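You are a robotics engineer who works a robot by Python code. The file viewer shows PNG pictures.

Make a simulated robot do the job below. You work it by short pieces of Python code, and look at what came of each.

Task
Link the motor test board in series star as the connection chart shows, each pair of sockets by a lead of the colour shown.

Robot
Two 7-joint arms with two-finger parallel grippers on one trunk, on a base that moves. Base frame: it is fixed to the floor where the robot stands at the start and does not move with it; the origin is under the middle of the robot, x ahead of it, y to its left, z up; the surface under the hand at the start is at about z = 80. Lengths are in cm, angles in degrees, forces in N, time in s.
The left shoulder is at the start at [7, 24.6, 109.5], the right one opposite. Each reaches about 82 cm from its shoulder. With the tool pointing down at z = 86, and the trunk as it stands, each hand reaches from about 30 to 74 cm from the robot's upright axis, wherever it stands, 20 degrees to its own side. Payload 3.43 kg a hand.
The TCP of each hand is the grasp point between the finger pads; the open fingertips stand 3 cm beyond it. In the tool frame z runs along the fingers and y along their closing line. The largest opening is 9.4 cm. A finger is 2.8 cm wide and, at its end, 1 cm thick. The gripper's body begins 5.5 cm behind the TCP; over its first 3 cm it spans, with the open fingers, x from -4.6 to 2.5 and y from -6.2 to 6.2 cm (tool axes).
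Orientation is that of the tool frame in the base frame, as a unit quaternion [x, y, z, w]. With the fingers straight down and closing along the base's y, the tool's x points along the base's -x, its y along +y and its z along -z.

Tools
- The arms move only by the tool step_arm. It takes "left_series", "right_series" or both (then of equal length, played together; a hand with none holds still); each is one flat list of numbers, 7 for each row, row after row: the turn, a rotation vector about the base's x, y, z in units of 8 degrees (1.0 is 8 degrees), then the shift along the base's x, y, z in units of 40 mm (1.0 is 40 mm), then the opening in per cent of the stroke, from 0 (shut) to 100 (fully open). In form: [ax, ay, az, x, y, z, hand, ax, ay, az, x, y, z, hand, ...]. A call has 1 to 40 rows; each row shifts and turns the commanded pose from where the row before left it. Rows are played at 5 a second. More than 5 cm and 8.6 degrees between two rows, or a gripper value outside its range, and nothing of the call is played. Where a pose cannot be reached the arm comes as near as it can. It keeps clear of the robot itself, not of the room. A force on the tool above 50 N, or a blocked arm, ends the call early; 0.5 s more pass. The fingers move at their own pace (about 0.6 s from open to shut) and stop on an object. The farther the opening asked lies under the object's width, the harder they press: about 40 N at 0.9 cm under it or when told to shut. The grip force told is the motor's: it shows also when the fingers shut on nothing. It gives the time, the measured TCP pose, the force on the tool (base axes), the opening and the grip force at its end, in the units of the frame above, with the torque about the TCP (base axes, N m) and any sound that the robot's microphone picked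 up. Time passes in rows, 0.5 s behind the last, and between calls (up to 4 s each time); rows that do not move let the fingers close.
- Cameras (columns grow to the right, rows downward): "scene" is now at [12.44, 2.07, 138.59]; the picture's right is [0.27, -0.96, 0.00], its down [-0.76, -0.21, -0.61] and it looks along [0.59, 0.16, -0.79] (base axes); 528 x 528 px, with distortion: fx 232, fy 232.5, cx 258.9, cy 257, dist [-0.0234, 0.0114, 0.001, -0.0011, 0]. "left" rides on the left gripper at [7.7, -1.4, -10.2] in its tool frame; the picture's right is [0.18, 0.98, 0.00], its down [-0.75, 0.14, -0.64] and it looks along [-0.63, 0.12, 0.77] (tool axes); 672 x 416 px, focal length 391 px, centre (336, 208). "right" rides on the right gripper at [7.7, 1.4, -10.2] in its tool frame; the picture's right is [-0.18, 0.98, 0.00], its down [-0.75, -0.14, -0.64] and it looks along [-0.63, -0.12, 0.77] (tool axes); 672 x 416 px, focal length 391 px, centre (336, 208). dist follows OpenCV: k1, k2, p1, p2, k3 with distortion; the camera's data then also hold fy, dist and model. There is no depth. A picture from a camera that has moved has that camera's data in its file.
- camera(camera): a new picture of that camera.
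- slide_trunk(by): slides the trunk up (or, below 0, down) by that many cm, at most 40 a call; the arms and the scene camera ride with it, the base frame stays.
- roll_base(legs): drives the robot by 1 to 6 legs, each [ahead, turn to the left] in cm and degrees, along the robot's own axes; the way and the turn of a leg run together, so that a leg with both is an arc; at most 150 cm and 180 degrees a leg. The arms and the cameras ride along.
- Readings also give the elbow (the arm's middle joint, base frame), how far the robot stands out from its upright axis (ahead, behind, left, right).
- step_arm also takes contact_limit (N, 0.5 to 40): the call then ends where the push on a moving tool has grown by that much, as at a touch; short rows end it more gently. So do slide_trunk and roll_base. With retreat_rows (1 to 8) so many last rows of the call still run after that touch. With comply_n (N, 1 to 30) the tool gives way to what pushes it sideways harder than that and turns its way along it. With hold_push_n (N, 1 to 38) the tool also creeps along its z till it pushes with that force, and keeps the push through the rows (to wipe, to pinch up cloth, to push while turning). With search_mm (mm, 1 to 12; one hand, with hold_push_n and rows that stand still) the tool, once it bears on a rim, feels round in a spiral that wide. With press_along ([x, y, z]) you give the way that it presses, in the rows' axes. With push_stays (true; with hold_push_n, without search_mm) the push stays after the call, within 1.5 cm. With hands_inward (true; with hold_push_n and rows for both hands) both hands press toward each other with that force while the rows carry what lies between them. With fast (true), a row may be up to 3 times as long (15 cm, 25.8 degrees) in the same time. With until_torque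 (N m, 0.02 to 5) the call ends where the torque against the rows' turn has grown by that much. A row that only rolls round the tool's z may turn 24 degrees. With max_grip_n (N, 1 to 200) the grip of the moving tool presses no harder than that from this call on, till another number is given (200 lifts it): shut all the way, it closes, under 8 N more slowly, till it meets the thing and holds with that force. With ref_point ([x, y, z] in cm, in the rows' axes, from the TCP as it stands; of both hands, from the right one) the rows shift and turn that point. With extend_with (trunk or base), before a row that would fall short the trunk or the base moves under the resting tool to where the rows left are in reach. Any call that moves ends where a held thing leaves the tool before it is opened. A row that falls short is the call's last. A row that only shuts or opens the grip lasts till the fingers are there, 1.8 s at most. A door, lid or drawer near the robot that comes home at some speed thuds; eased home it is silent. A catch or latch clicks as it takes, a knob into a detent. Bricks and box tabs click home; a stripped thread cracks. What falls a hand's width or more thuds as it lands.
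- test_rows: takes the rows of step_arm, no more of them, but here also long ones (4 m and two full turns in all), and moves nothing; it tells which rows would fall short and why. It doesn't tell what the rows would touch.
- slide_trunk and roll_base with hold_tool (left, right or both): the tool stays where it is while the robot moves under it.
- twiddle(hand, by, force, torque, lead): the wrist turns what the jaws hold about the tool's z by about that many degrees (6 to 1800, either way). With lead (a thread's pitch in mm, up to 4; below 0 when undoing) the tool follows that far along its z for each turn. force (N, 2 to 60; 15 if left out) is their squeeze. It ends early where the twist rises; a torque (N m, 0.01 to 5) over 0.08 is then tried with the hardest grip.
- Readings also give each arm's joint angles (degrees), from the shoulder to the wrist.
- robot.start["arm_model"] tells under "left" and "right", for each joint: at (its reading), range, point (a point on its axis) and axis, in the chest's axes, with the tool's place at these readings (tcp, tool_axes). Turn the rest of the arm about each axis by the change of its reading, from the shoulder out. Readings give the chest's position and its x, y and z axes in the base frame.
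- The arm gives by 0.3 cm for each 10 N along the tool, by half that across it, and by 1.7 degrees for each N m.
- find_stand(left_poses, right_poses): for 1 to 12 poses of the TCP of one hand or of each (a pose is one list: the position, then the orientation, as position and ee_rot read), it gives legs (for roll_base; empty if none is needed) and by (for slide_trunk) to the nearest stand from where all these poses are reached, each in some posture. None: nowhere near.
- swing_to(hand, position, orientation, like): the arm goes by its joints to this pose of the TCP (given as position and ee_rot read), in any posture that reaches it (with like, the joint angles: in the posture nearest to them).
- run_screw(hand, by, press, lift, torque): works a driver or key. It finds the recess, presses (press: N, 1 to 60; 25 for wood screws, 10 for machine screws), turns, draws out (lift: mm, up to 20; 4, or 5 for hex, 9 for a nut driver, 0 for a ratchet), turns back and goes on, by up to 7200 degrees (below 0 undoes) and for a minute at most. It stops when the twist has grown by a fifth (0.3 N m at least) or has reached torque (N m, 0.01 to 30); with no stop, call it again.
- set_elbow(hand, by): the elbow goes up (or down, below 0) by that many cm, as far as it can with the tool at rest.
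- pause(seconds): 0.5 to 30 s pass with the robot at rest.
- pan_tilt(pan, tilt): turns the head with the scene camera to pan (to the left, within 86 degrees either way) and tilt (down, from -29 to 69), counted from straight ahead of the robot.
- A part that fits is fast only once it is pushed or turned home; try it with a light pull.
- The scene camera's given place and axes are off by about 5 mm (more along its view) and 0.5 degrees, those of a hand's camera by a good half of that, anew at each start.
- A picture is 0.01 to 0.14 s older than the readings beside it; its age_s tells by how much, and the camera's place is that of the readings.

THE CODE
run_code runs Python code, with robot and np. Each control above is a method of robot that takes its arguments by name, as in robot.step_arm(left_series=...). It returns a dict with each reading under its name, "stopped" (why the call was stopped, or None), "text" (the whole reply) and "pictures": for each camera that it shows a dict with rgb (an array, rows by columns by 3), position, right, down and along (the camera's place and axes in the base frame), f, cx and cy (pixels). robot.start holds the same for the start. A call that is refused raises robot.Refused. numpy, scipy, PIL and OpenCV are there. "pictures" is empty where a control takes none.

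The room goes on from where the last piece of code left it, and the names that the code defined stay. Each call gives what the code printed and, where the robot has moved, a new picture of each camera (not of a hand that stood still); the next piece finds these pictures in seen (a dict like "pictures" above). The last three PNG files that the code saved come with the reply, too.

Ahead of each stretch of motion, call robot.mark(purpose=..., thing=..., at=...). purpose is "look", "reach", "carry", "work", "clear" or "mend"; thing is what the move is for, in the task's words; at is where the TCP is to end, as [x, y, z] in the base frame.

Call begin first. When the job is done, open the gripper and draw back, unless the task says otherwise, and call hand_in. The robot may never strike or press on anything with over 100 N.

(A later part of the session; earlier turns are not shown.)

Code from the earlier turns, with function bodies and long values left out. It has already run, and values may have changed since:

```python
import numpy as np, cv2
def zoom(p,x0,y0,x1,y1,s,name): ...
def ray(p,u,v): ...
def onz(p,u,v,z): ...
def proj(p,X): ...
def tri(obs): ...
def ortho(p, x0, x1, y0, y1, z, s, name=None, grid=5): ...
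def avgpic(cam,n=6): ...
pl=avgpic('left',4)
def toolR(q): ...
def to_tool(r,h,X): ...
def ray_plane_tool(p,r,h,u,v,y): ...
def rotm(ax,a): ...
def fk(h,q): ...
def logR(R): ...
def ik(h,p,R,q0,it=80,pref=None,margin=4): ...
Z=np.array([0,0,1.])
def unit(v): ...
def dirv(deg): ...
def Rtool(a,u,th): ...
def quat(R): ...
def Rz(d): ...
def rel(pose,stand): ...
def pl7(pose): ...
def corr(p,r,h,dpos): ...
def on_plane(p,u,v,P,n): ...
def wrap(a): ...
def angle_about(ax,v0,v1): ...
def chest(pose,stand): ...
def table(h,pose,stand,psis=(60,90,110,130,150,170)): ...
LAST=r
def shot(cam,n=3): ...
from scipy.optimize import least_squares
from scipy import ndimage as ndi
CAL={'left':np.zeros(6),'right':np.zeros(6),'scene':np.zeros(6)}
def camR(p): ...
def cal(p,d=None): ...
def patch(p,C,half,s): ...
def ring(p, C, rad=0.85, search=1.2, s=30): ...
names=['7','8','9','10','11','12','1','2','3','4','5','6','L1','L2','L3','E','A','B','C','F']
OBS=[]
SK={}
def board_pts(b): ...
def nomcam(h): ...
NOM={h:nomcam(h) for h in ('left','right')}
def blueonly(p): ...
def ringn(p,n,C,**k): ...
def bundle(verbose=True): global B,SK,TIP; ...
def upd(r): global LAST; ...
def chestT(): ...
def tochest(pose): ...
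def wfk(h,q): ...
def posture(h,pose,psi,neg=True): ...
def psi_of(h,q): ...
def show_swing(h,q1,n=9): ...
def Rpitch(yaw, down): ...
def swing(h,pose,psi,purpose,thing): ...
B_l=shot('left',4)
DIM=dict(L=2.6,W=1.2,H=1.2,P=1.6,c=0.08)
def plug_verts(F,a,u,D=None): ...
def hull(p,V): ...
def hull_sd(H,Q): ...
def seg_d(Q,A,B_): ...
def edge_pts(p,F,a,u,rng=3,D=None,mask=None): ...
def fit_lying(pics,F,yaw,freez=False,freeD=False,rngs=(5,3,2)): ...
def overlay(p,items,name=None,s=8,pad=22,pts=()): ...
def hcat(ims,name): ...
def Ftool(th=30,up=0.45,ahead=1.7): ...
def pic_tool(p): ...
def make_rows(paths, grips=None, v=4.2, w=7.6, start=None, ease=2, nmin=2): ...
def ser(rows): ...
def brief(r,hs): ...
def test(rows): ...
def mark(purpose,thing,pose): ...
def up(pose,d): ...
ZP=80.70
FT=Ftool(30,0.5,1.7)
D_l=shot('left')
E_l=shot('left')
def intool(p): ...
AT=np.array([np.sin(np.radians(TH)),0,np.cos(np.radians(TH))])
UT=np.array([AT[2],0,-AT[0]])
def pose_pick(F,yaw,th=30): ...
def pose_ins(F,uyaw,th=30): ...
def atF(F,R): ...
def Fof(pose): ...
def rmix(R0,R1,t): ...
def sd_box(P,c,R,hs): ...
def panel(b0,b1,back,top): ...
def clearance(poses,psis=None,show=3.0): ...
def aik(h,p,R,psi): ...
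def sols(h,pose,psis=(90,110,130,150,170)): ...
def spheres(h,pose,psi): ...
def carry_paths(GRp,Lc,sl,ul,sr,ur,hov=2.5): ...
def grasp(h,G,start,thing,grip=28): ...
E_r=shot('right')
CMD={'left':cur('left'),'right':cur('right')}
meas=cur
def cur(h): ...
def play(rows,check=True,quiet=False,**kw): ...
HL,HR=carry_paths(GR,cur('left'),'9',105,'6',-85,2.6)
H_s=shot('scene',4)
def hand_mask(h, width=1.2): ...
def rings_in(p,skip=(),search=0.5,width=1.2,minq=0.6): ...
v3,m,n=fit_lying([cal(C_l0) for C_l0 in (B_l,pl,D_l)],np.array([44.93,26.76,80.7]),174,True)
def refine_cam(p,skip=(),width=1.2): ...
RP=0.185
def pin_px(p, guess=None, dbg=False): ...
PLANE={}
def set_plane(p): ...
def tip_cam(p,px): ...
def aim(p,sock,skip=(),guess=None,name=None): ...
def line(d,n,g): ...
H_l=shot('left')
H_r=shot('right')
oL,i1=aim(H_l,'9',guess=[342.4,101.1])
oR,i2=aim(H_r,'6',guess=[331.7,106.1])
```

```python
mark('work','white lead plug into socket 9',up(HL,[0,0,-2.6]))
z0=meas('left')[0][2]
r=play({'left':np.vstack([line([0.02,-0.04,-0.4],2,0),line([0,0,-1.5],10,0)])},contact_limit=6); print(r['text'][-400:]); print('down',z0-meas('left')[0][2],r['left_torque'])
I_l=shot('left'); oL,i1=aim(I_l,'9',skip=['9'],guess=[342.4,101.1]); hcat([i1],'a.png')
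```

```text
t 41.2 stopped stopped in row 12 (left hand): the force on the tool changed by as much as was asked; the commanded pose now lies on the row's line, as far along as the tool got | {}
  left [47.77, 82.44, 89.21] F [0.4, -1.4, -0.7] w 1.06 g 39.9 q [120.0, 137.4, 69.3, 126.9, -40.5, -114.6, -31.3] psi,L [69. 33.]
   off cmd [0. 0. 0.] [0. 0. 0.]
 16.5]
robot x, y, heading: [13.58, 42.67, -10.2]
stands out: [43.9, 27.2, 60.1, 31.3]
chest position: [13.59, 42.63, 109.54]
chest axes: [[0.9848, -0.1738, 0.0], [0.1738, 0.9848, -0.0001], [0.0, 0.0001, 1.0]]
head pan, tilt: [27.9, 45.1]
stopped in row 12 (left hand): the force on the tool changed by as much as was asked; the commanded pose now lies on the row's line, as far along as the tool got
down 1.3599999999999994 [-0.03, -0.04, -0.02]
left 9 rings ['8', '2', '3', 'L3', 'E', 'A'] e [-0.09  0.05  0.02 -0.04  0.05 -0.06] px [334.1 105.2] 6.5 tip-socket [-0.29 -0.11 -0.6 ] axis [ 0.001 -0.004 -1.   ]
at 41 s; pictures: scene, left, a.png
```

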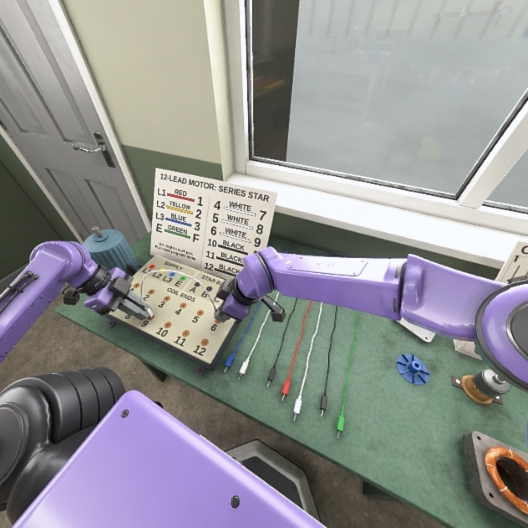

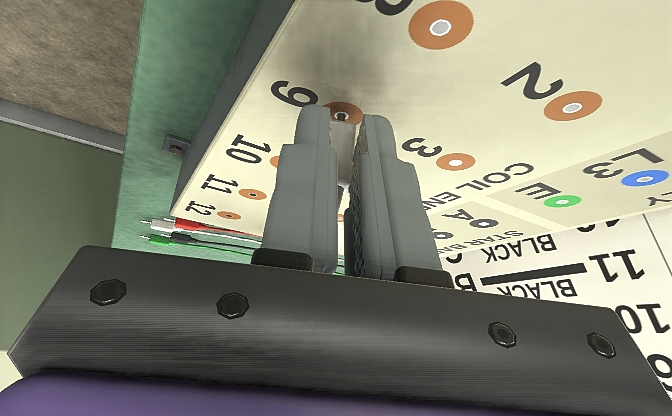

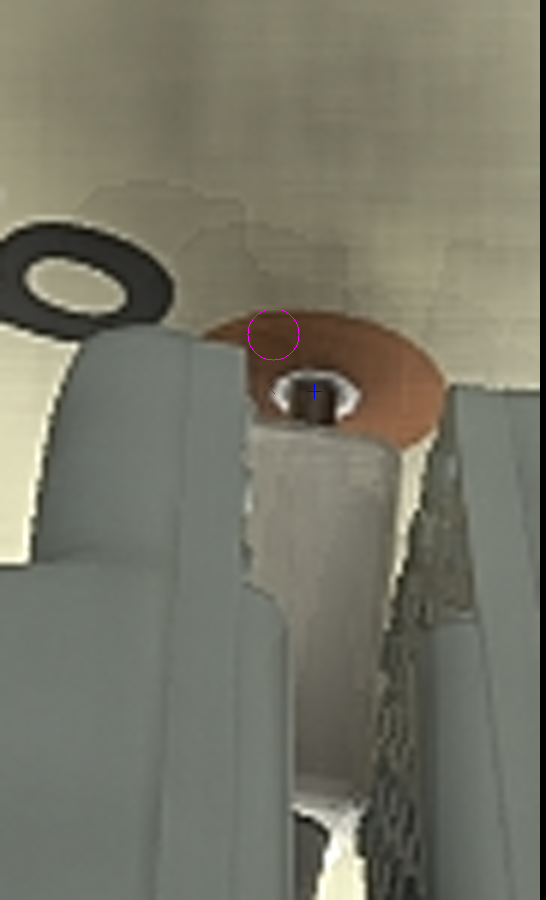

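```python
mark('work','white lead plug into socket 9',up(HL,[0,0,-2.6]))
r=play({'left':line([0,0,-1.65],11,0)},contact_limit=24); print(r['text'][-300:]); print('down',z0-meas('left')[0][2],r['left_torque'])
I_l=shot('left'); q,rg=refine_cam(I_l,['9']); T=q['position']+camR(q)@tip_cam(I_l,[342.4,101.1])-[0,0,RP]; print('tip-socket',(T-SK['9']).round(2))
hcat([overlay(intool(I_l),[(FT,AT,UT)],s=7,pad=45),overlay(q,[(SK['9'],-Z,dirv(105))],s=7,pad=45)],'a.png')
I_s=shot('scene',5); zoom(I_s,120,280,180,340,14,'b.png')
```

```text
t 44.1 stopped stopped in row 11 (left hand): the force on the tool changed by as much as was asked; the commanded pose now lies on the row's line, as far along as the tool got | {'heard': 'snap'}
  left [47.68, 82.54, 88.61] F [-2.5, -1.4, 2.4] w 1.06 g 40.0 q [120.2, 137.8, 68.3, 126.4, -41.4, -113.6, -32.9] psi,L [69. 34.]
   off cmd [0. 0. 0.] [0. 0. 0.]
09.32]
chest axes: [[0.9848, -0.1739, 0.0006], [0.1739, 0.9848, 0.0005], [-0.0007, -0.0004, 1.0]]
head pan, tilt: [27.9, 45.1]
heard: snap
stopped in row 11 (left hand): the force on the tool changed by as much as was asked; the commanded pose now lies on the row's line, as far along as the tool got
down 1.9599999999999937 [-0.15, 0.12, -0.07]
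tip-socket [ 0.03 -0.03 -1.4 ]
at 44 s; pictures: scene, left, a.png, b.png
```

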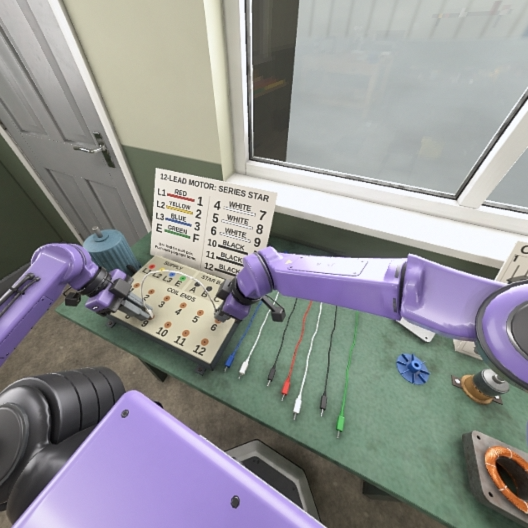

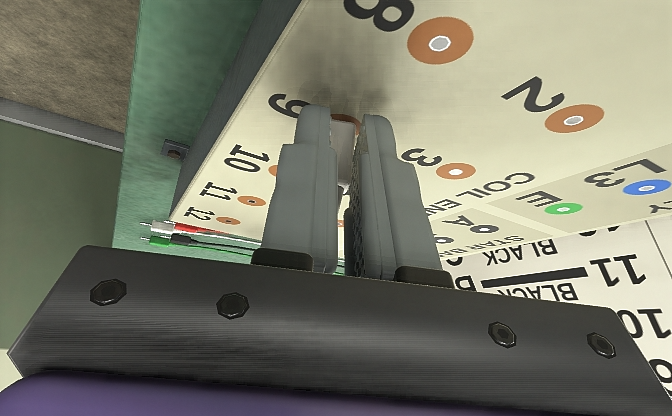

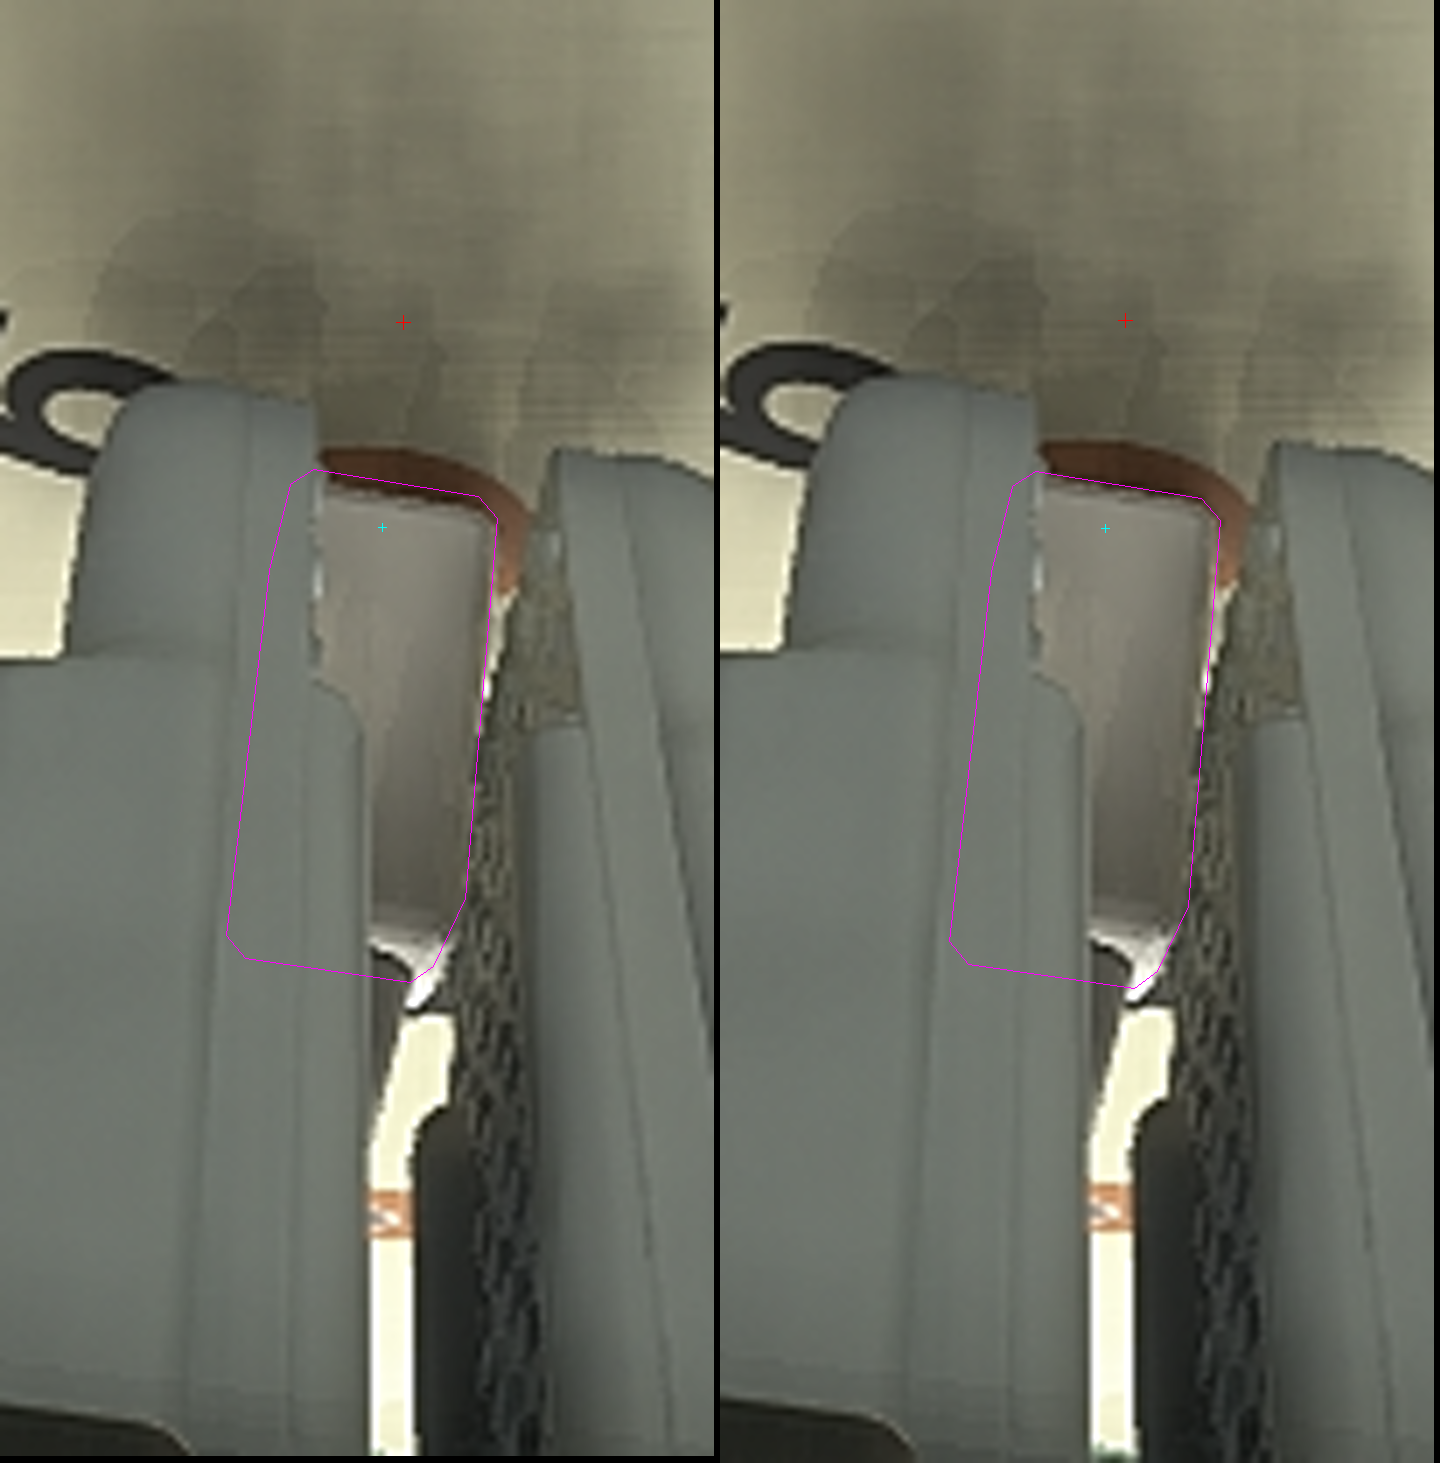

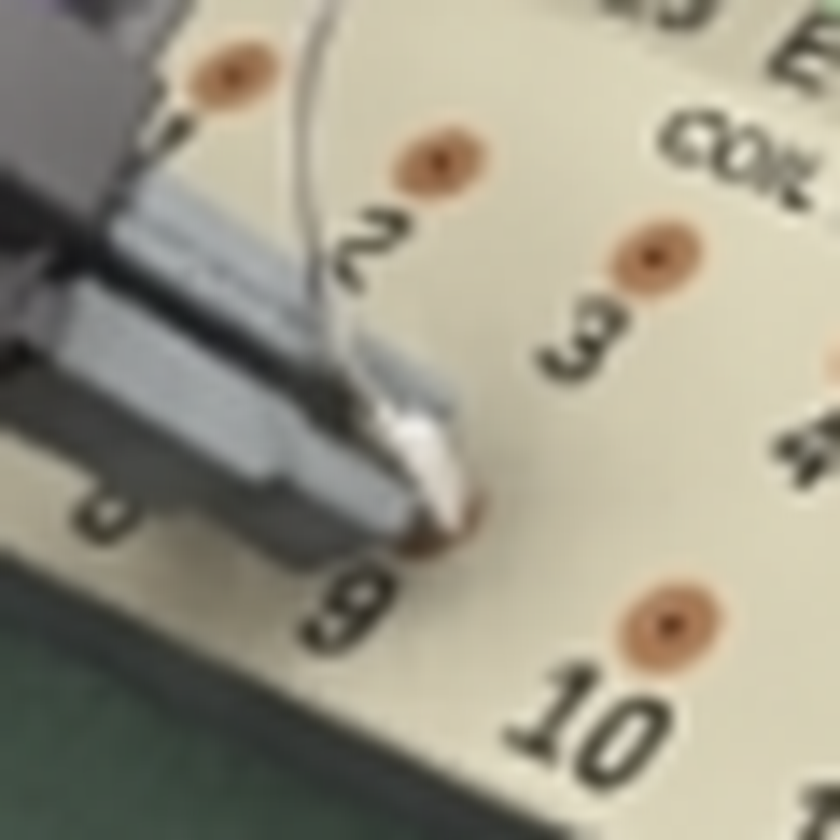

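```python
mark('work','white lead plug into socket 6',up(HR,[0,0,-2.6]))
z0=meas('right')[0][2]
r=play({'right':np.vstack([line([-0.06,0.08,-0.15],1,0),line([0,0,-1.5],8,0)])},contact_limit=6); d=z0-meas('right')[0][2]; print('down',d,r['right_torque'])
if d>0.33+0.45:
    r=play({'right':line([0,0,-1.8],9,0)},contact_limit=22); print('down',z0-meas('right')[0][2],r['right_torque'])
I_r=shot('right'); q,rg=refine_cam(I_r,['6']); T=q['position']+camR(q)@tip_cam(I_r,[331.7,106.1])-[0,0,RP]; print('tip-socket',(T-SK['6']).round(2))
hcat([overlay(intool(I_r),[(FT,AT,UT)],s=7,pad=45),overlay(q,[(SK['6'],-Z,dirv(-85))],s=7,pad=45)],'a.png')
```

```text
t 46.5 stopped stopped in row 9 (right hand): the force on the tool changed by as much as was asked; the commanded pose now lies on the row's line, as far along as the tool got | {}
  right [52.98, 60.84, 89.35] F [0.1, 1.0, -0.3] w 1.07 g 39.4 q [115.9, -16.2, 62.0, 81.7, 131.2, 41.9, 134.8] psi,L [132.  51.]
   off cmd [0. 0. 0.] [0. 0. 0.]
down 1.2600000000000051 [0.06, -0.02, -0.03]
t 48.9 stopped stopped in row 9 (right hand): the force on the tool changed by as much as was asked; the commanded pose now lies on the row's line, as far along as the tool got | {'heard': 'snap'}
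  right [53.18, 60.71, 88.83] F [-0.8, -0.9, 3.4] w 1.07 g 39.7 q [114.6, -15.9, 61.8, 81.6, 130.9, 41.3, 134.4] psi,L [131.  51.]
   off cmd [0. 0. 0.] [0. 0. 0.]
down 1.7800000000000011 [0.1, 0.05, 0.02]
tip-socket [ 0.05  0.04 -1.37]
at 49 s; pictures: scene, right, a.png
```

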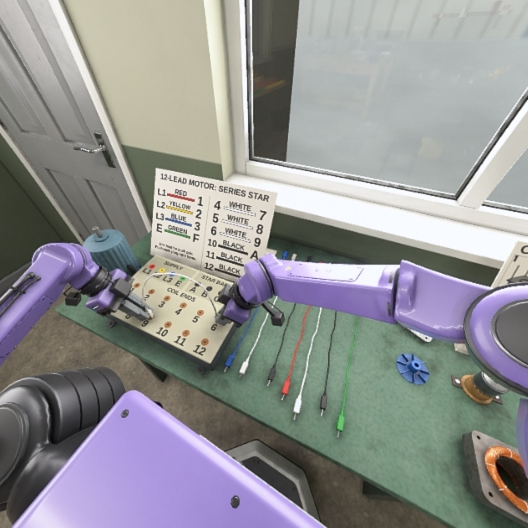

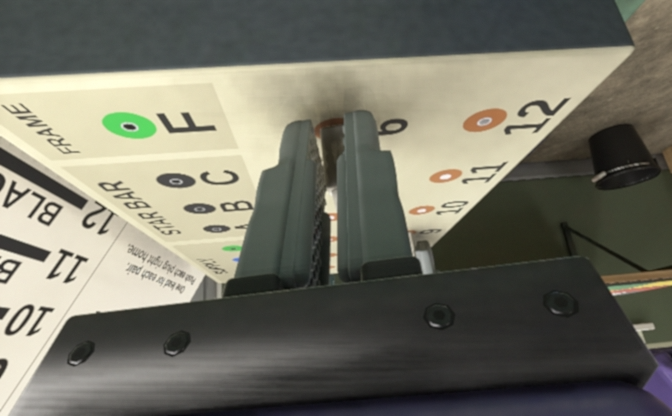

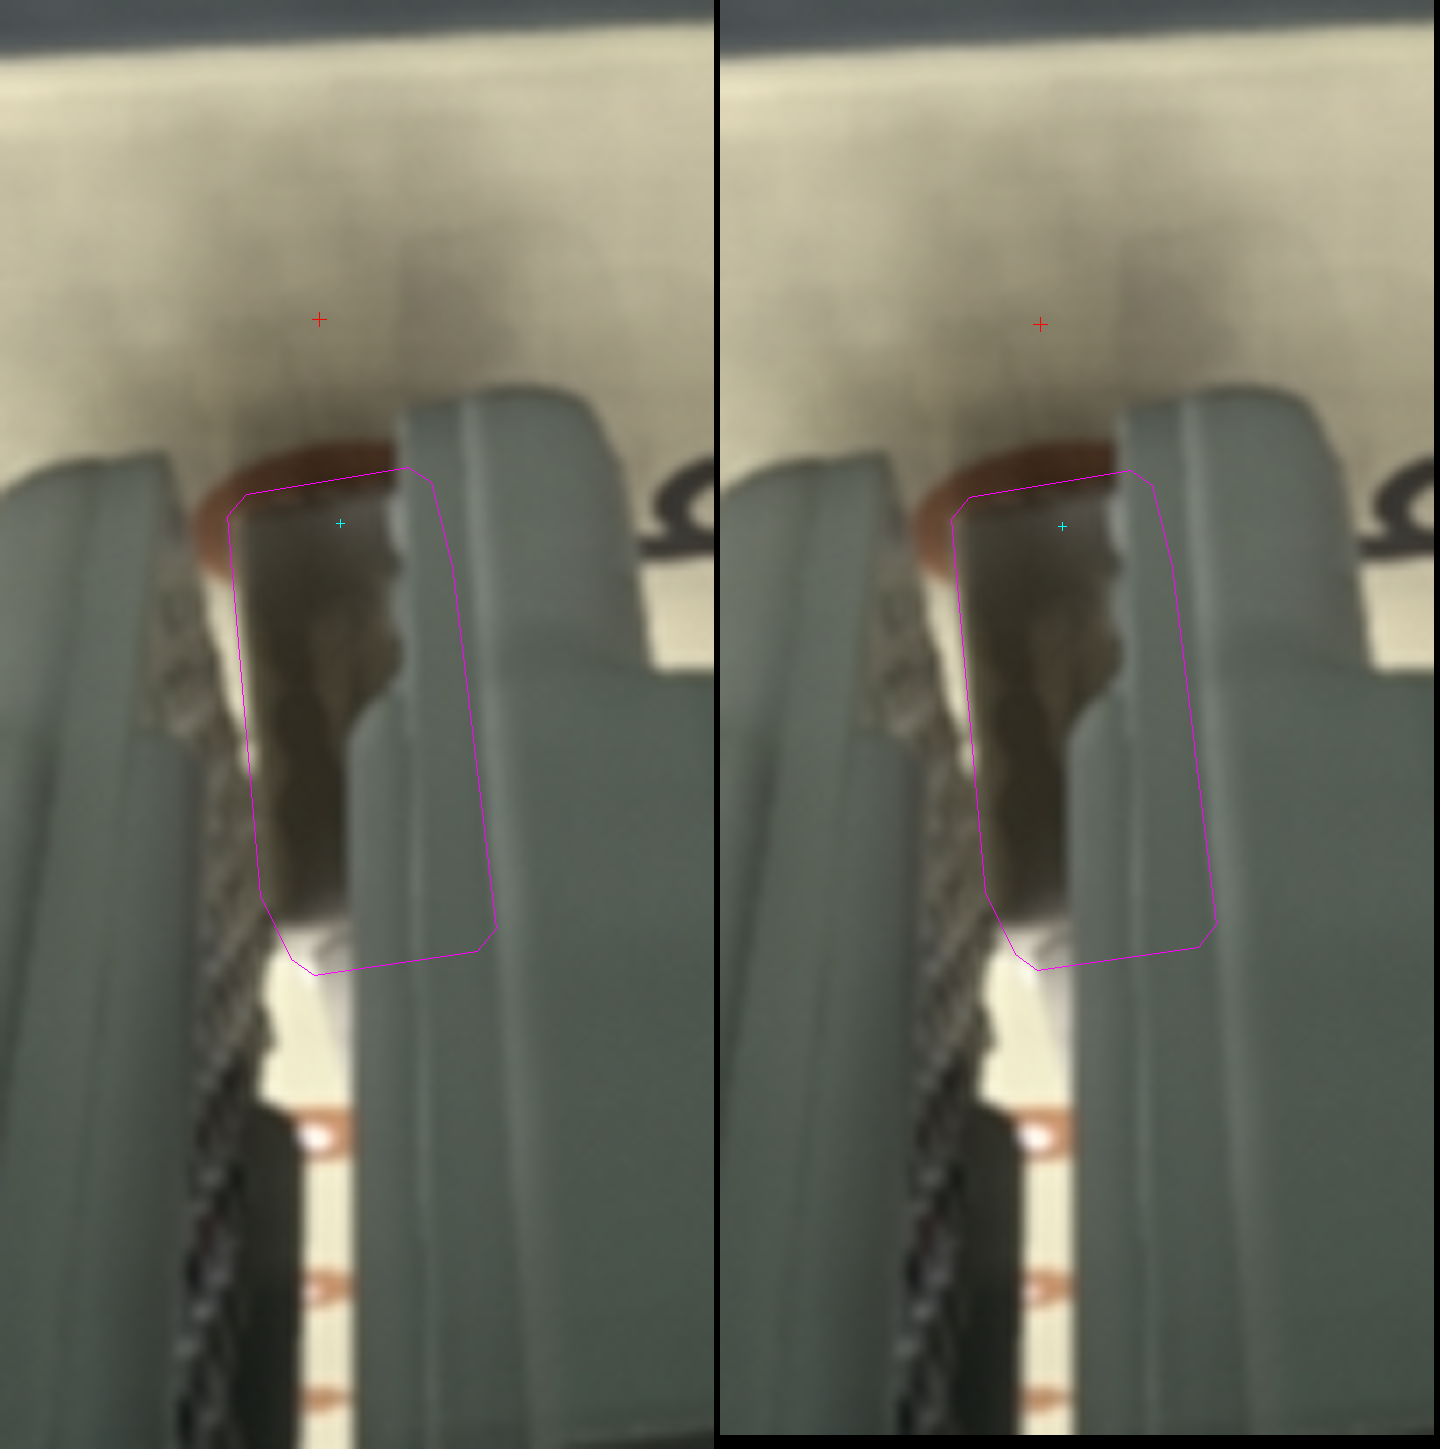

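```python
mark('work','white lead, light pull',up(cur('right'),[0,0,0.2]))
z0={h:meas(h)[0][2] for h in CMD}
r=play({h:np.vstack([line([0,0,0.24],2,0),line([0,0,0],2,0)]) for h in CMD},check=False)
print({h:round(meas(h)[0][2]-z0[h],2) for h in CMD})
for h,s_,px in (('left','9',[342.4,101.1]),('right','6',[331.7,106.1])):
    p=shot(h,2); q,rg=refine_cam(p,[s_]); T=q['position']+camR(q)@tip_cam(p,px)-[0,0,RP]; print(h,'tip-socket',(T-SK[s_]).round(2))
```

```text
t 49.8 stopped None | {}
  left [47.71, 82.52, 88.62] F [-1.8, -2.3, -5.5] w 1.06 g 40.0 q [119.8, 137.5, 68.6, 126.6, -41.3, -113.7, -32.5] psi,L [70. 34.]
  right [53.18, 60.74, 88.85] F [-1.5, 1.1, -2.3] w 1.07 g 39.8 q [115.0, -16.0, 61.8, 81.7, 130.8, 41.5, 134.6] psi,L [132.  51.]
   off cmd [ 0.03 -0.02 -0.23] [ 0.21  0.4  -0.18]
   off cmd [ 0.    0.03 -0.22] [-0.33 -0.04  0.08]
{'left': np.float64(0.01), 'right': np.float64(0.02)}
left tip-socket [ 0.01 -0.02 -1.39]
right tip-socket [ 0.05  0.03 -1.36]
at 50 s; pictures: scene
```

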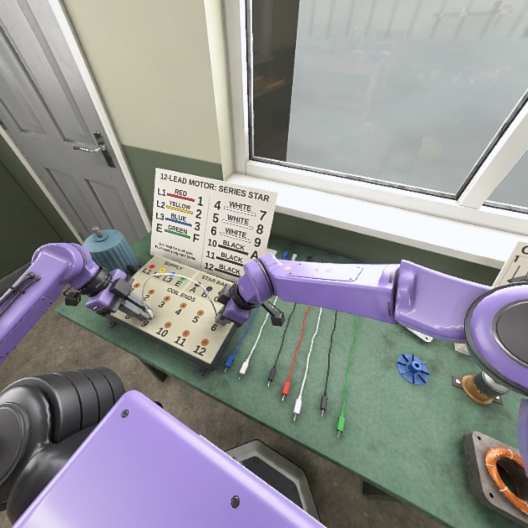

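```python
def back(pose,d,dz=0): return (pose[0]-pose[1][:,2]*d+[0,0,dz],pose[1])
def release(paths,thing,g=27):
    rows,poses=make_rows(paths,{h:[g]*len(paths[h]) for h in paths})
    for h in rows: rows[h][:,6]=g; rows[h]=np.vstack([[[0,0,0,0,0,0,g]],rows[h]])
    mark('clear',thing,list(paths.values())[-1][-1]); return play(rows)
r=release({'left':[back(cur('left'),8,1)],'right':[back(cur('right'),8,1)]},'white lead')
RW=atF([72,24,97],Rpitch(-3,42))
q=posture('right',RW,95); print(q.round(0)); show_swing('right',q)
```

```text
t 52.9 stopped None | {}
  left [47.0, 86.57, 96.67] F [-0.1, -0.1, -0.6] w 2.58 g 0.0 q [110.8, 132.7, 87.2, 120.4, -23.0, -123.8, -27.8] psi,L [72. 36.]
  right [53.67, 56.99, 96.9] F [-0.8, 0.7, -0.2] w 2.54 g 0.0 q [122.8, -5.9, 67.0, 88.2, 131.1, 50.0, 131.5] psi,L [131.  49.]
   off cmd [ 0.38  0.1  -0.07] [0.31 0.22 0.04]
   off cmd [ 0.12  0.27 -0.09] [-0.25 -0.11  0.06]
[  99.   41.   86.  113. -104.  -85.  -82.]
0.00 tip [53. 58. 94.] cam [ 55.  45. 102.] W [ 54.  48. 113.] E [ 41.  18. 124.]
0.12 tip [62. 58. 98.] cam [ 64.  46. 106.] W [ 55.  45. 114.] E [ 42.  15. 123.]
0.25 tip [ 65.  59. 104.] cam [ 65.  49. 115.] W [ 56.  42. 114.] E [ 42.  12. 122.]
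0.38 tip [ 63.  60. 109.] cam [ 57.  50. 119.] W [ 56.  39. 114.] E [ 42.   9. 120.]
0.50 tip [ 58.  58. 109.] cam [ 49.  46. 114.] W [ 56.  37. 114.] E [ 42.   7. 119.]
0.62 tip [ 55.  54. 104.] cam [ 50.  39. 105.] W [ 56.  34. 114.] E [ 41.   4. 117.]
0.75 tip [57. 46. 98.] cam [ 58.  31. 102.] W [ 56.  31. 113.] E [ 40.   1. 116.]
0.88 tip [64. 36. 94.] cam [ 65.  26. 106.] W [ 55.  28. 113.] E [ 38.  -1. 114.]
1.00 tip [71. 24. 98.] cam [ 66.  24. 112.] W [ 55.  25. 113.] E [ 37.  -3. 113.]
at 53 s; pictures: scene, right, left
```

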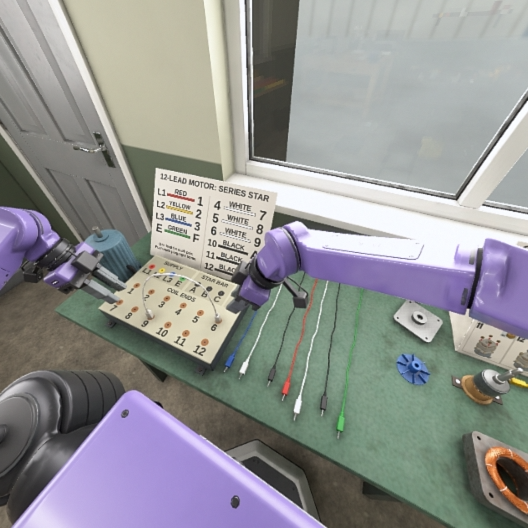

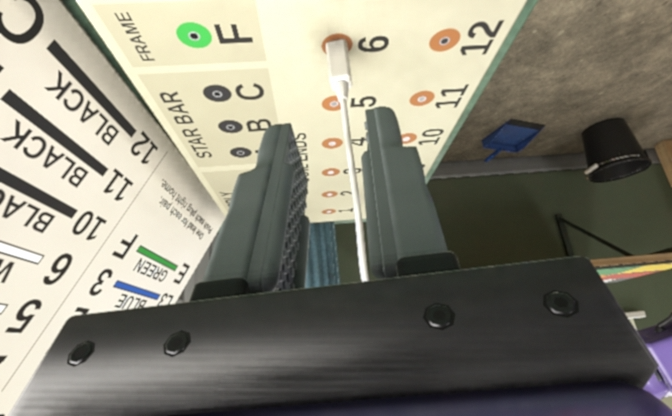

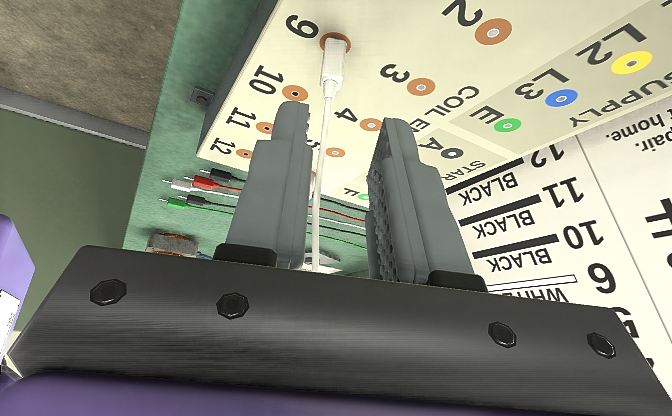

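```python
_swing=swing
def swing(h,pose,psi,purpose,thing):
    r=_swing(h,pose,psi,purpose,thing); CMD[h]=(np.array(pose[0],float),pose[1]); return r
J_s0=shot('scene',4); J_l=shot('left'); J_r=shot('right')
swing('right',RW,95,'reach','red lead, far plug')
ZP=80.68
NEAR={}
for nm,c,yw,pics in (('r',[42.4,42.85],177,[D_l,pl]),('g',[39.5,30.3],174,[B_l,D_l]),('b2',[42.35,34.0],179,[B_l,D_l]),('w2',[39.8,39.4],177,[D_l,C_l0]) if False else ('w2',[39.8,39.4],177,[D_l]),('b1',[44.44,46.69],177,[B_l,pl]),('w1',[43.86,53.59],175,[B_l,pl]),('bl',[44.2,57.6],173,[pl])):
    w,m,n=fit_lying([cal(p) for p in pics],np.r_[c,ZP],yw,rngs=(7,5,3,2)); NEAR[nm]=w; print(nm,w[:4].round(2),round(m,2),n)
G=pose_pick(NEAR['r'][:3],NEAR['r'][3]); PRE=up(G,[0.3,0,2.4]); Lc=cur('left')
Lp=[atF([50,85,103],rmix(Lc[1],G[1],0.12)),atF([53,72,106],rmix(Lc[1],G[1],0.42)),atF([49,53,100],rmix(Lc[1],G[1],0.72)),atF([44,44,88],rmix(Lc[1],G[1],0.95)),PRE]
rows,poses=make_rows({'left':Lp}); print(len(rows['left']),test(rows)); clearance(poses,{'left':75}); clearance(poses,{'left':110})
```

```text
right None 57.9 [68.9, 24.12, 99.84] [104.2, 40.1, 80.5, 113.1, -103.3, -80.9, -81.0] [99.7 39.5] [-0.4, -0.4, -1.3]
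r [ 42.73  42.62  80.68 176.66] 0.27 127
g [ 39.65  30.28  80.68 173.63] 0.43 199
b2 [ 42.43  33.94  80.68 179.11] 0.34 204
w2 [ 39.98  39.35  80.68 177.  ] 0.23 120
b1 [ 44.57  46.69  80.68 177.08] 0.36 133
w1 [ 43.97  53.61  80.68 175.26] 0.29 132
bl [ 44.36  57.4   80.68 173.52] 0.25 53
20 left hand would fall short: row 7, 8, 9, 10, 11, 12, 13 (row 7: joint 3, 6 at its end (1 is at the shoulder); short by 1.0 cm and 2.0 degrees; another posture of the arm reaches the last pose; with extend_with the robot looks for a place from which the rows are in reach)
clear {'arms': (5.7, 18, 'wrist', 'body')} plug gap max 65.4
clear {'arms': (5.7, 18, 'wrist', 'body')} plug gap max 65.4
at 58 s; pictures: scene, right
```

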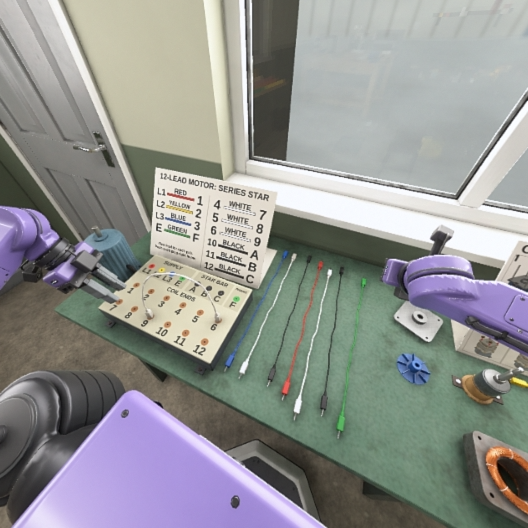

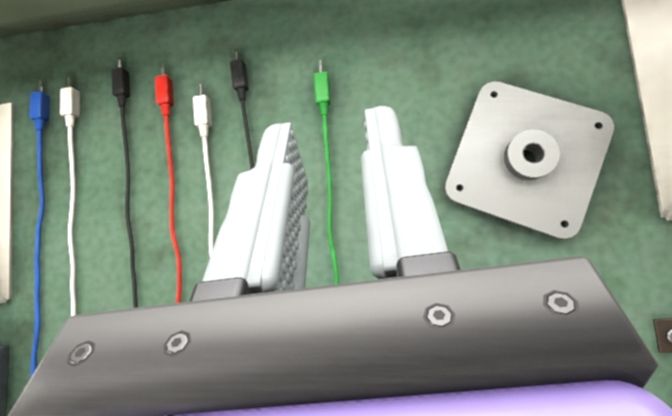

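```python
def track(h,poses,q0=None):
    # rough guess of the joints along a path: least joint motion
    q=np.array(LAST[h+'_joint angles'] if q0 is None else q0,float); out=[]
    for P in poses:
        q,e=ik(h,*tochest(P),q,it=30); out.append((q.copy(),e))
    return out
dz=10; Ls=up(Lc,[0,0,dz])
Lp=[atF([53,74,105],rmix(Lc[1],G[1],0.3)),atF([50,54,100],rmix(Lc[1],G[1],0.68)),atF([44,44,88],rmix(Lc[1],G[1],0.95)),PRE]
rows,poses=make_rows({'left':Lp},start={'left':Ls}); print(len(rows['left']),test(rows))
for (q,e),P in list(zip(track('left',[up(P,[0,0,-dz]) for P in poses['left']]),poses['left']))[::2]: print(q.round(0),round(e,2),np.round(psi_of('left',q)),(wfk('left',q)[2][3]+[0,0,dz]).round(0))
```

```text
18 every row is in reach
[ 112.  133.   88.  121.  -22. -125.  -27.] 0.0 [71. 36.] [ 13.  91. 113.]
[ 107.  126.   91.  123.  -24. -122.  -15.] 0.0 [75. 35.] [ 16.  93. 115.]
[  98.  111.   98.  124.  -25. -123.    9.] 0.01 [82. 35.] [ 22.  95. 119.]
[  91.   96.  104.  124.  -20. -131.   37.] 0.01 [84. 35.] [ 30.  94. 120.]
[  88.   79.  104.  122.  -14. -138.   67.] 0.0 [85. 36.] [ 38.  92. 120.]
[  88.   62.   97.  117.  -11. -137.   87.] 0.0 [87. 38.] [ 45.  87. 119.]
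[  87.   48.   91.  108.   -9. -132.   97.] 0.0 [89. 42.] [ 49.  81. 118.]
[  80.   37.   86.  100.  -11. -125.  103.] 0.0 [89. 45.] [ 51.  76. 115.]
[  71.   28.   83.   89.  -14. -120.  104.] 0.0 [88. 49.] [ 52.  72. 110.]
[  66.   24.   81.   81.  -15. -119.  102.] 0.0 [88. 51.] [ 51.  70. 108.]
at 58 s; pictures: scene
```

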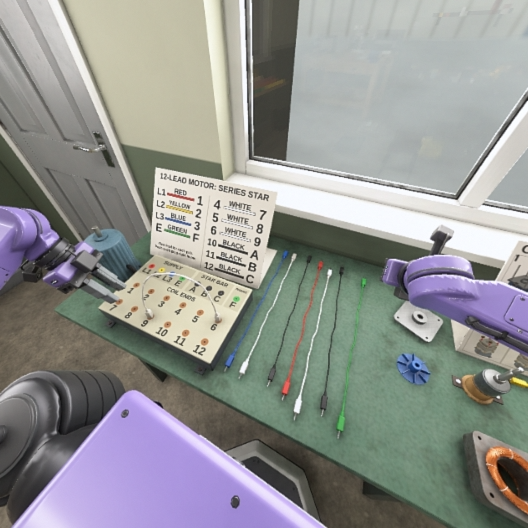

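```python
def sync():
    for h in CMD: CMD[h]=meas(h)
mark('reach','red lead, near plug',Ls)
r=upd(robot.slide_trunk(by=10)); print(r['stopped'],r['chest position'])
for h in CMD: CMD[h]=up(CMD[h],[0,0,10])
r=upd(robot.set_elbow(hand='left',by=18)); brief(r,['left','right']); print(r['left_elbow'],[(meas(h)[0]-CMD[h][0]).round(2) for h in CMD])
rows,poses=make_rows({'left':Lp}); print(len(rows['left']),test(rows))
for (q,e),P in list(zip(track('left',poses['left']),poses['left']))[::3]: print(q.round(0),round(e,2),np.round(psi_of('left',q)),(wfk('left',q)[2][3]).round(0))
clearance(poses)
```

```text
None [13.64, 42.53, 119.63]
t 61.5 stopped None | {}
  left [46.87, 86.73, 106.55] F [0.3, -0.2, -0.2] w 2.58 g 0.1 q [57.0, 138.6, 108.7, 120.5, -14.4, -86.2, -66.0] psi,L [114.  36.]
  right [68.91, 24.09, 109.83] F [0.6, -0.4, -0.2] w 2.54 g 0.0 q [103.4, 40.1, 81.0, 113.1, -103.6, -81.3, -80.8] psi,L [99. 40.]
[12.81, 89.21, 131.01] [array([ 0.25,  0.26, -0.19]), array([-0.  , -0.07, -0.05])]
18 every row is in reach
[ 58. 139. 108. 121. -14. -86. -67.] 0.01 [114.  36.] [ 12.  89. 131.]
[ 42. 134. 129. 124. -18. -84. -41.] 0.01 [119.  35.] [ 18.  89. 135.]
[  56.   99.  136.  124.  -23. -123.   30.] 0.02 [91. 35.] [ 29.  94. 123.]
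[  63.   67.  128.  120.   -3. -155.   95.] 0.01 [75. 36.] [ 42.  88. 115.]
[  69.   46.  110.  108.   -4. -150.  116.] 0.0 [75. 41.] [ 49.  80. 113.]
[  58.   32.  105.   95.  -12. -141.  123.] 0.0 [70. 47.] [ 49.  74. 106.]
[  49.   23.  104.   81.  -19. -139.  120.] 0.0 [65. 51.] [ 48.  70. 102.]
clear {'arms': (8.9, 15, 'wrist', 'body')} plug gap max 65.4
at 61 s; pictures: scene, right, left
```

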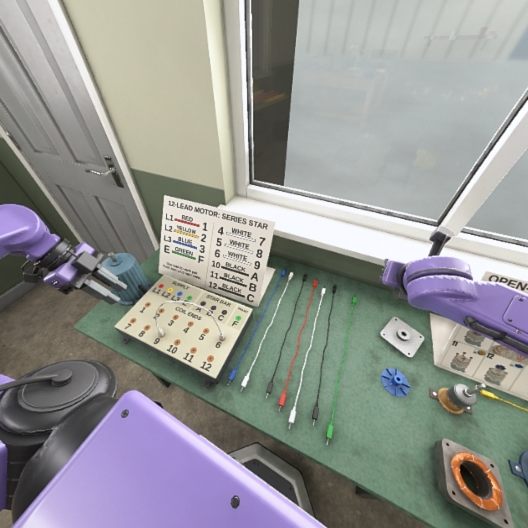

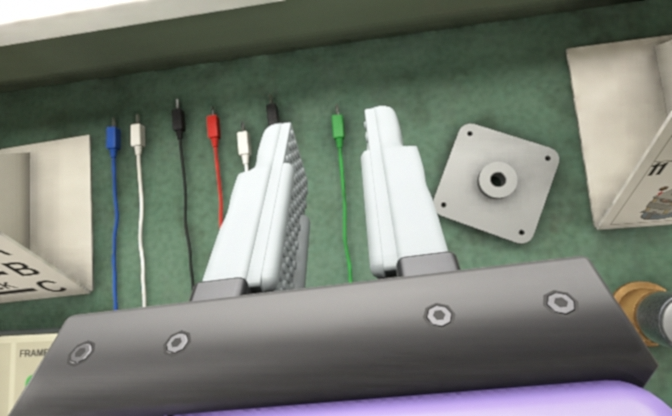

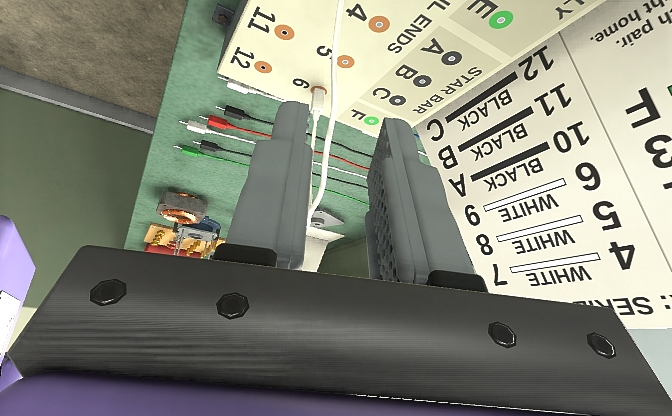

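```python
for nm,P in (('mid',atF([45,47,95],rmix(Lc[1],G[1],0.8))),('low',atF([43.5,43,87],rmix(Lc[1],G[1],0.95)))):
    q=posture('left',P,125); print(nm,q.round(0)); show_swing('left',q)
```

```text
mid [116.  28.  48. 107.  -4. -94.  68.]
0.00 tip [ 47.  85. 104.] cam [ 44.  98. 112.] W [ 45.  96. 123.] E [ 13.  89. 131.]
0.12 tip [ 50.  78. 101.] cam [ 47.  92. 106.] W [ 49.  93. 118.] E [ 17.  93. 126.]
0.25 tip [ 52.  71. 100.] cam [ 49.  86. 103.] W [ 55.  88. 113.] E [ 23.  94. 122.]
0.38 tip [53. 64. 99.] cam [ 51.  79. 103.] W [ 59.  81. 111.] E [ 29.  94. 120.]
0.50 tip [52. 57. 99.] cam [ 53.  72. 104.] W [ 62.  73. 110.] E [ 36.  92. 119.]
0.62 tip [50. 52. 99.] cam [ 53.  65. 106.] W [ 64.  65. 110.] E [ 42.  89. 119.]
0.75 tip [48. 48. 98.] cam [ 53.  59. 108.] W [ 64.  57. 111.] E [ 47.  84. 122.]
0.88 tip [46. 47. 97.] cam [ 51.  53. 110.] W [ 63.  51. 112.] E [ 50.  79. 125.]
1.00 tip [46. 47. 96.] cam [ 50.  48. 111.] W [ 61.  45. 112.] E [ 51.  72. 129.]
low [ 98.  16.  47.  89.   3. -96.  73.]
0.00 tip [ 47.  85. 104.] cam [ 44.  98. 112.] W [ 45.  96. 123.] E [ 13.  89. 131.]
0.12 tip [ 50.  79. 100.] cam [ 47.  93. 105.] W [ 50.  94. 116.] E [ 18.  93. 126.]
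0.25 tip [52. 72. 97.] cam [ 49.  87. 101.] W [ 56.  89. 111.] E [ 24.  94. 122.]
0.38 tip [53. 65. 95.] cam [52. 79. 99.] W [ 60.  82. 106.] E [ 31.  94. 119.]
0.50 tip [52. 58. 94.] cam [53. 72. 99.] W [ 64.  74. 104.] E [ 38.  91. 117.]
0.62 tip [51. 52. 92.] cam [ 54.  64. 100.] W [ 66.  65. 102.] E [ 45.  86. 116.]
0.75 tip [48. 47. 91.] cam [ 54.  57. 101.] W [ 66.  56. 101.] E [ 50.  80. 117.]
0.88 tip [46. 44. 90.] cam [ 53.  50. 102.] W [ 65.  48. 100.] E [ 53.  74. 119.]
1.00 tip [44. 43. 88.] cam [ 51.  43. 102.] W [ 63.  42. 100.] E [ 54.  66. 121.]
at 61 s; pictures: none, as the robot has not moved
```

```python
rows,poses=make_rows({'left':[atF([53,74,105.5],rmix(Lc[1],G[1],0.3)),atF([48,50,99],rmix(Lc[1],G[1],0.72))]})
mark('reach','red lead, near plug',poses['left'][-1]); r=play(rows); print(r['left_elbow'])
rows,poses=make_rows({'left':[atF([44,44,88],rmix(Lc[1],G[1],0.95)),PRE]})
for (q,e),P in list(zip(track('left',poses['left']),poses['left']))[::3]: print(q.round(0),round(e,2),np.round(psi_of('left',q)),(wfk('left',q)[2][3]).round(0))
```

```text
t 64.6 stopped None | {}
  left [50.75, 50.04, 102.35] F [-0.1, 0.5, 0.0] w 2.58 g 0.0 q [77.4, 44.9, 100.4, 108.8, -9.4, -137.2, 106.0] psi,L [82. 41.]
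   off cmd [ 0.22  0.27 -0.03] [ 0.05  0.33 -0.29]
[49.86, 79.76, 114.97]
[  77.   45.  101.  110.  -10. -136.  106.] 0.0 [81. 41.] [ 50.  80. 115.]
[  71.   36.   95.  100.  -12. -131.  111.] 0.0 [81. 45.] [ 51.  76. 112.]
[  60.   26.   91.   83.  -17. -126.  110.] 0.0 [78. 51.] [ 50.  71. 106.]
at 65 s; pictures: scene, left
```

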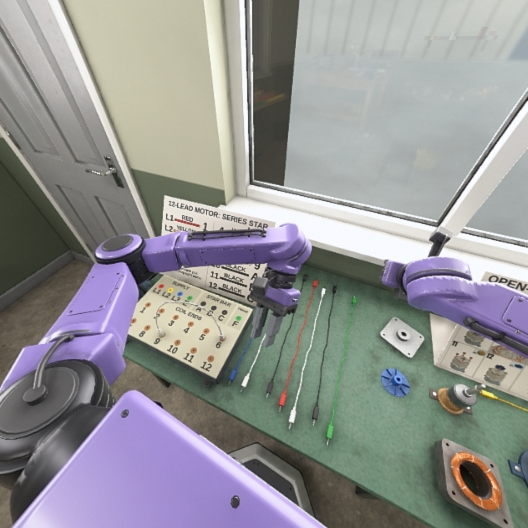

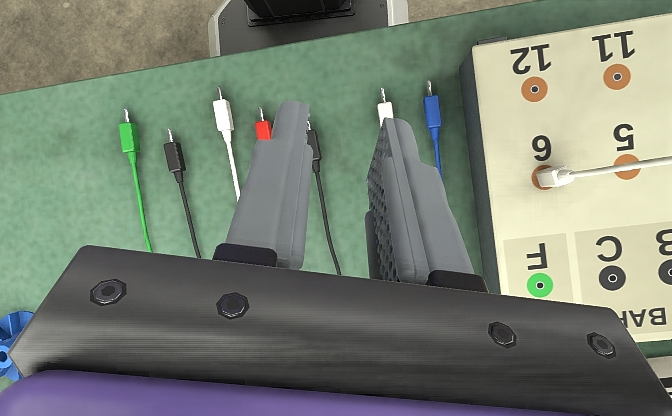

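```python
PRE=up(G,[0.4,0,3.2]); q=posture('left',PRE,128); print(q.round(0)); show_swing('left',q,6)
swing('left',PRE,128,'reach','red lead, near plug'); print(LAST['left_elbow'])
def look_plug(h,F0,yaw0,name='a.png',rngs=(7,5,3,2)):
    p=shot(h); c=cal(p); w,m,n=fit_lying([c],np.r_[F0[:2],ZP],yaw0,rngs=rngs)
    print(h,'plug',w[:4].round(2),'fit',round(m,2),n,'moved',(w[:2]-F0[:2]).round(2),'cam-cmd',(pic_tool(p)[0]-CMD[h][0]).round(2),'read-cmd',(meas(h)[0]-CMD[h][0]).round(2))
    if name: overlay(c,[(w[:3],dirv(w[3]),Z)],name,s=6,pad=30)
    return p,w
K_l,w=look_plug('left',NEAR['r'][:3],NEAR['r'][3])
```

```text
[ 93.  11.  44.  82.   8. -97.  73.]
0.00 tip [ 49.  50. 100.] cam [ 52.  53. 115.] W [ 63.  49. 117.] E [ 50.  80. 115.]
0.20 tip [46. 47. 98.] cam [ 52.  49. 112.] W [ 63.  45. 112.] E [ 52.  77. 115.]
0.40 tip [44. 45. 95.] cam [ 51.  46. 109.] W [ 62.  43. 107.] E [ 53.  74. 116.]
0.60 tip [42. 43. 92.] cam [ 51.  44. 105.] W [ 62.  41. 102.] E [ 54.  70. 117.]
0.80 tip [42. 43. 89.] cam [ 51.  43. 101.] W [62. 41. 98.] E [ 54.  67. 118.]
1.00 tip [44. 43. 85.] cam [52. 42. 98.] W [63. 42. 96.] E [ 54.  64. 119.]
left None 66.7 [46.76, 42.29, 86.05] [94.1, 9.2, 40.8, 81.2, 10.7, -96.9, 70.4] [131.7  51.3] [0.4, 0.0, -0.1]
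[53.53, 63.42, 119.24]
left plug [ 42.82  42.62  80.68 176.07] fit 0.13 123 moved [0.09 0.  ] cam-cmd [ 0.11 -0.07 -0.02] read-cmd [ 0.02 -0.12  0.  ]
at 67 s; pictures: scene, left, a.png
```

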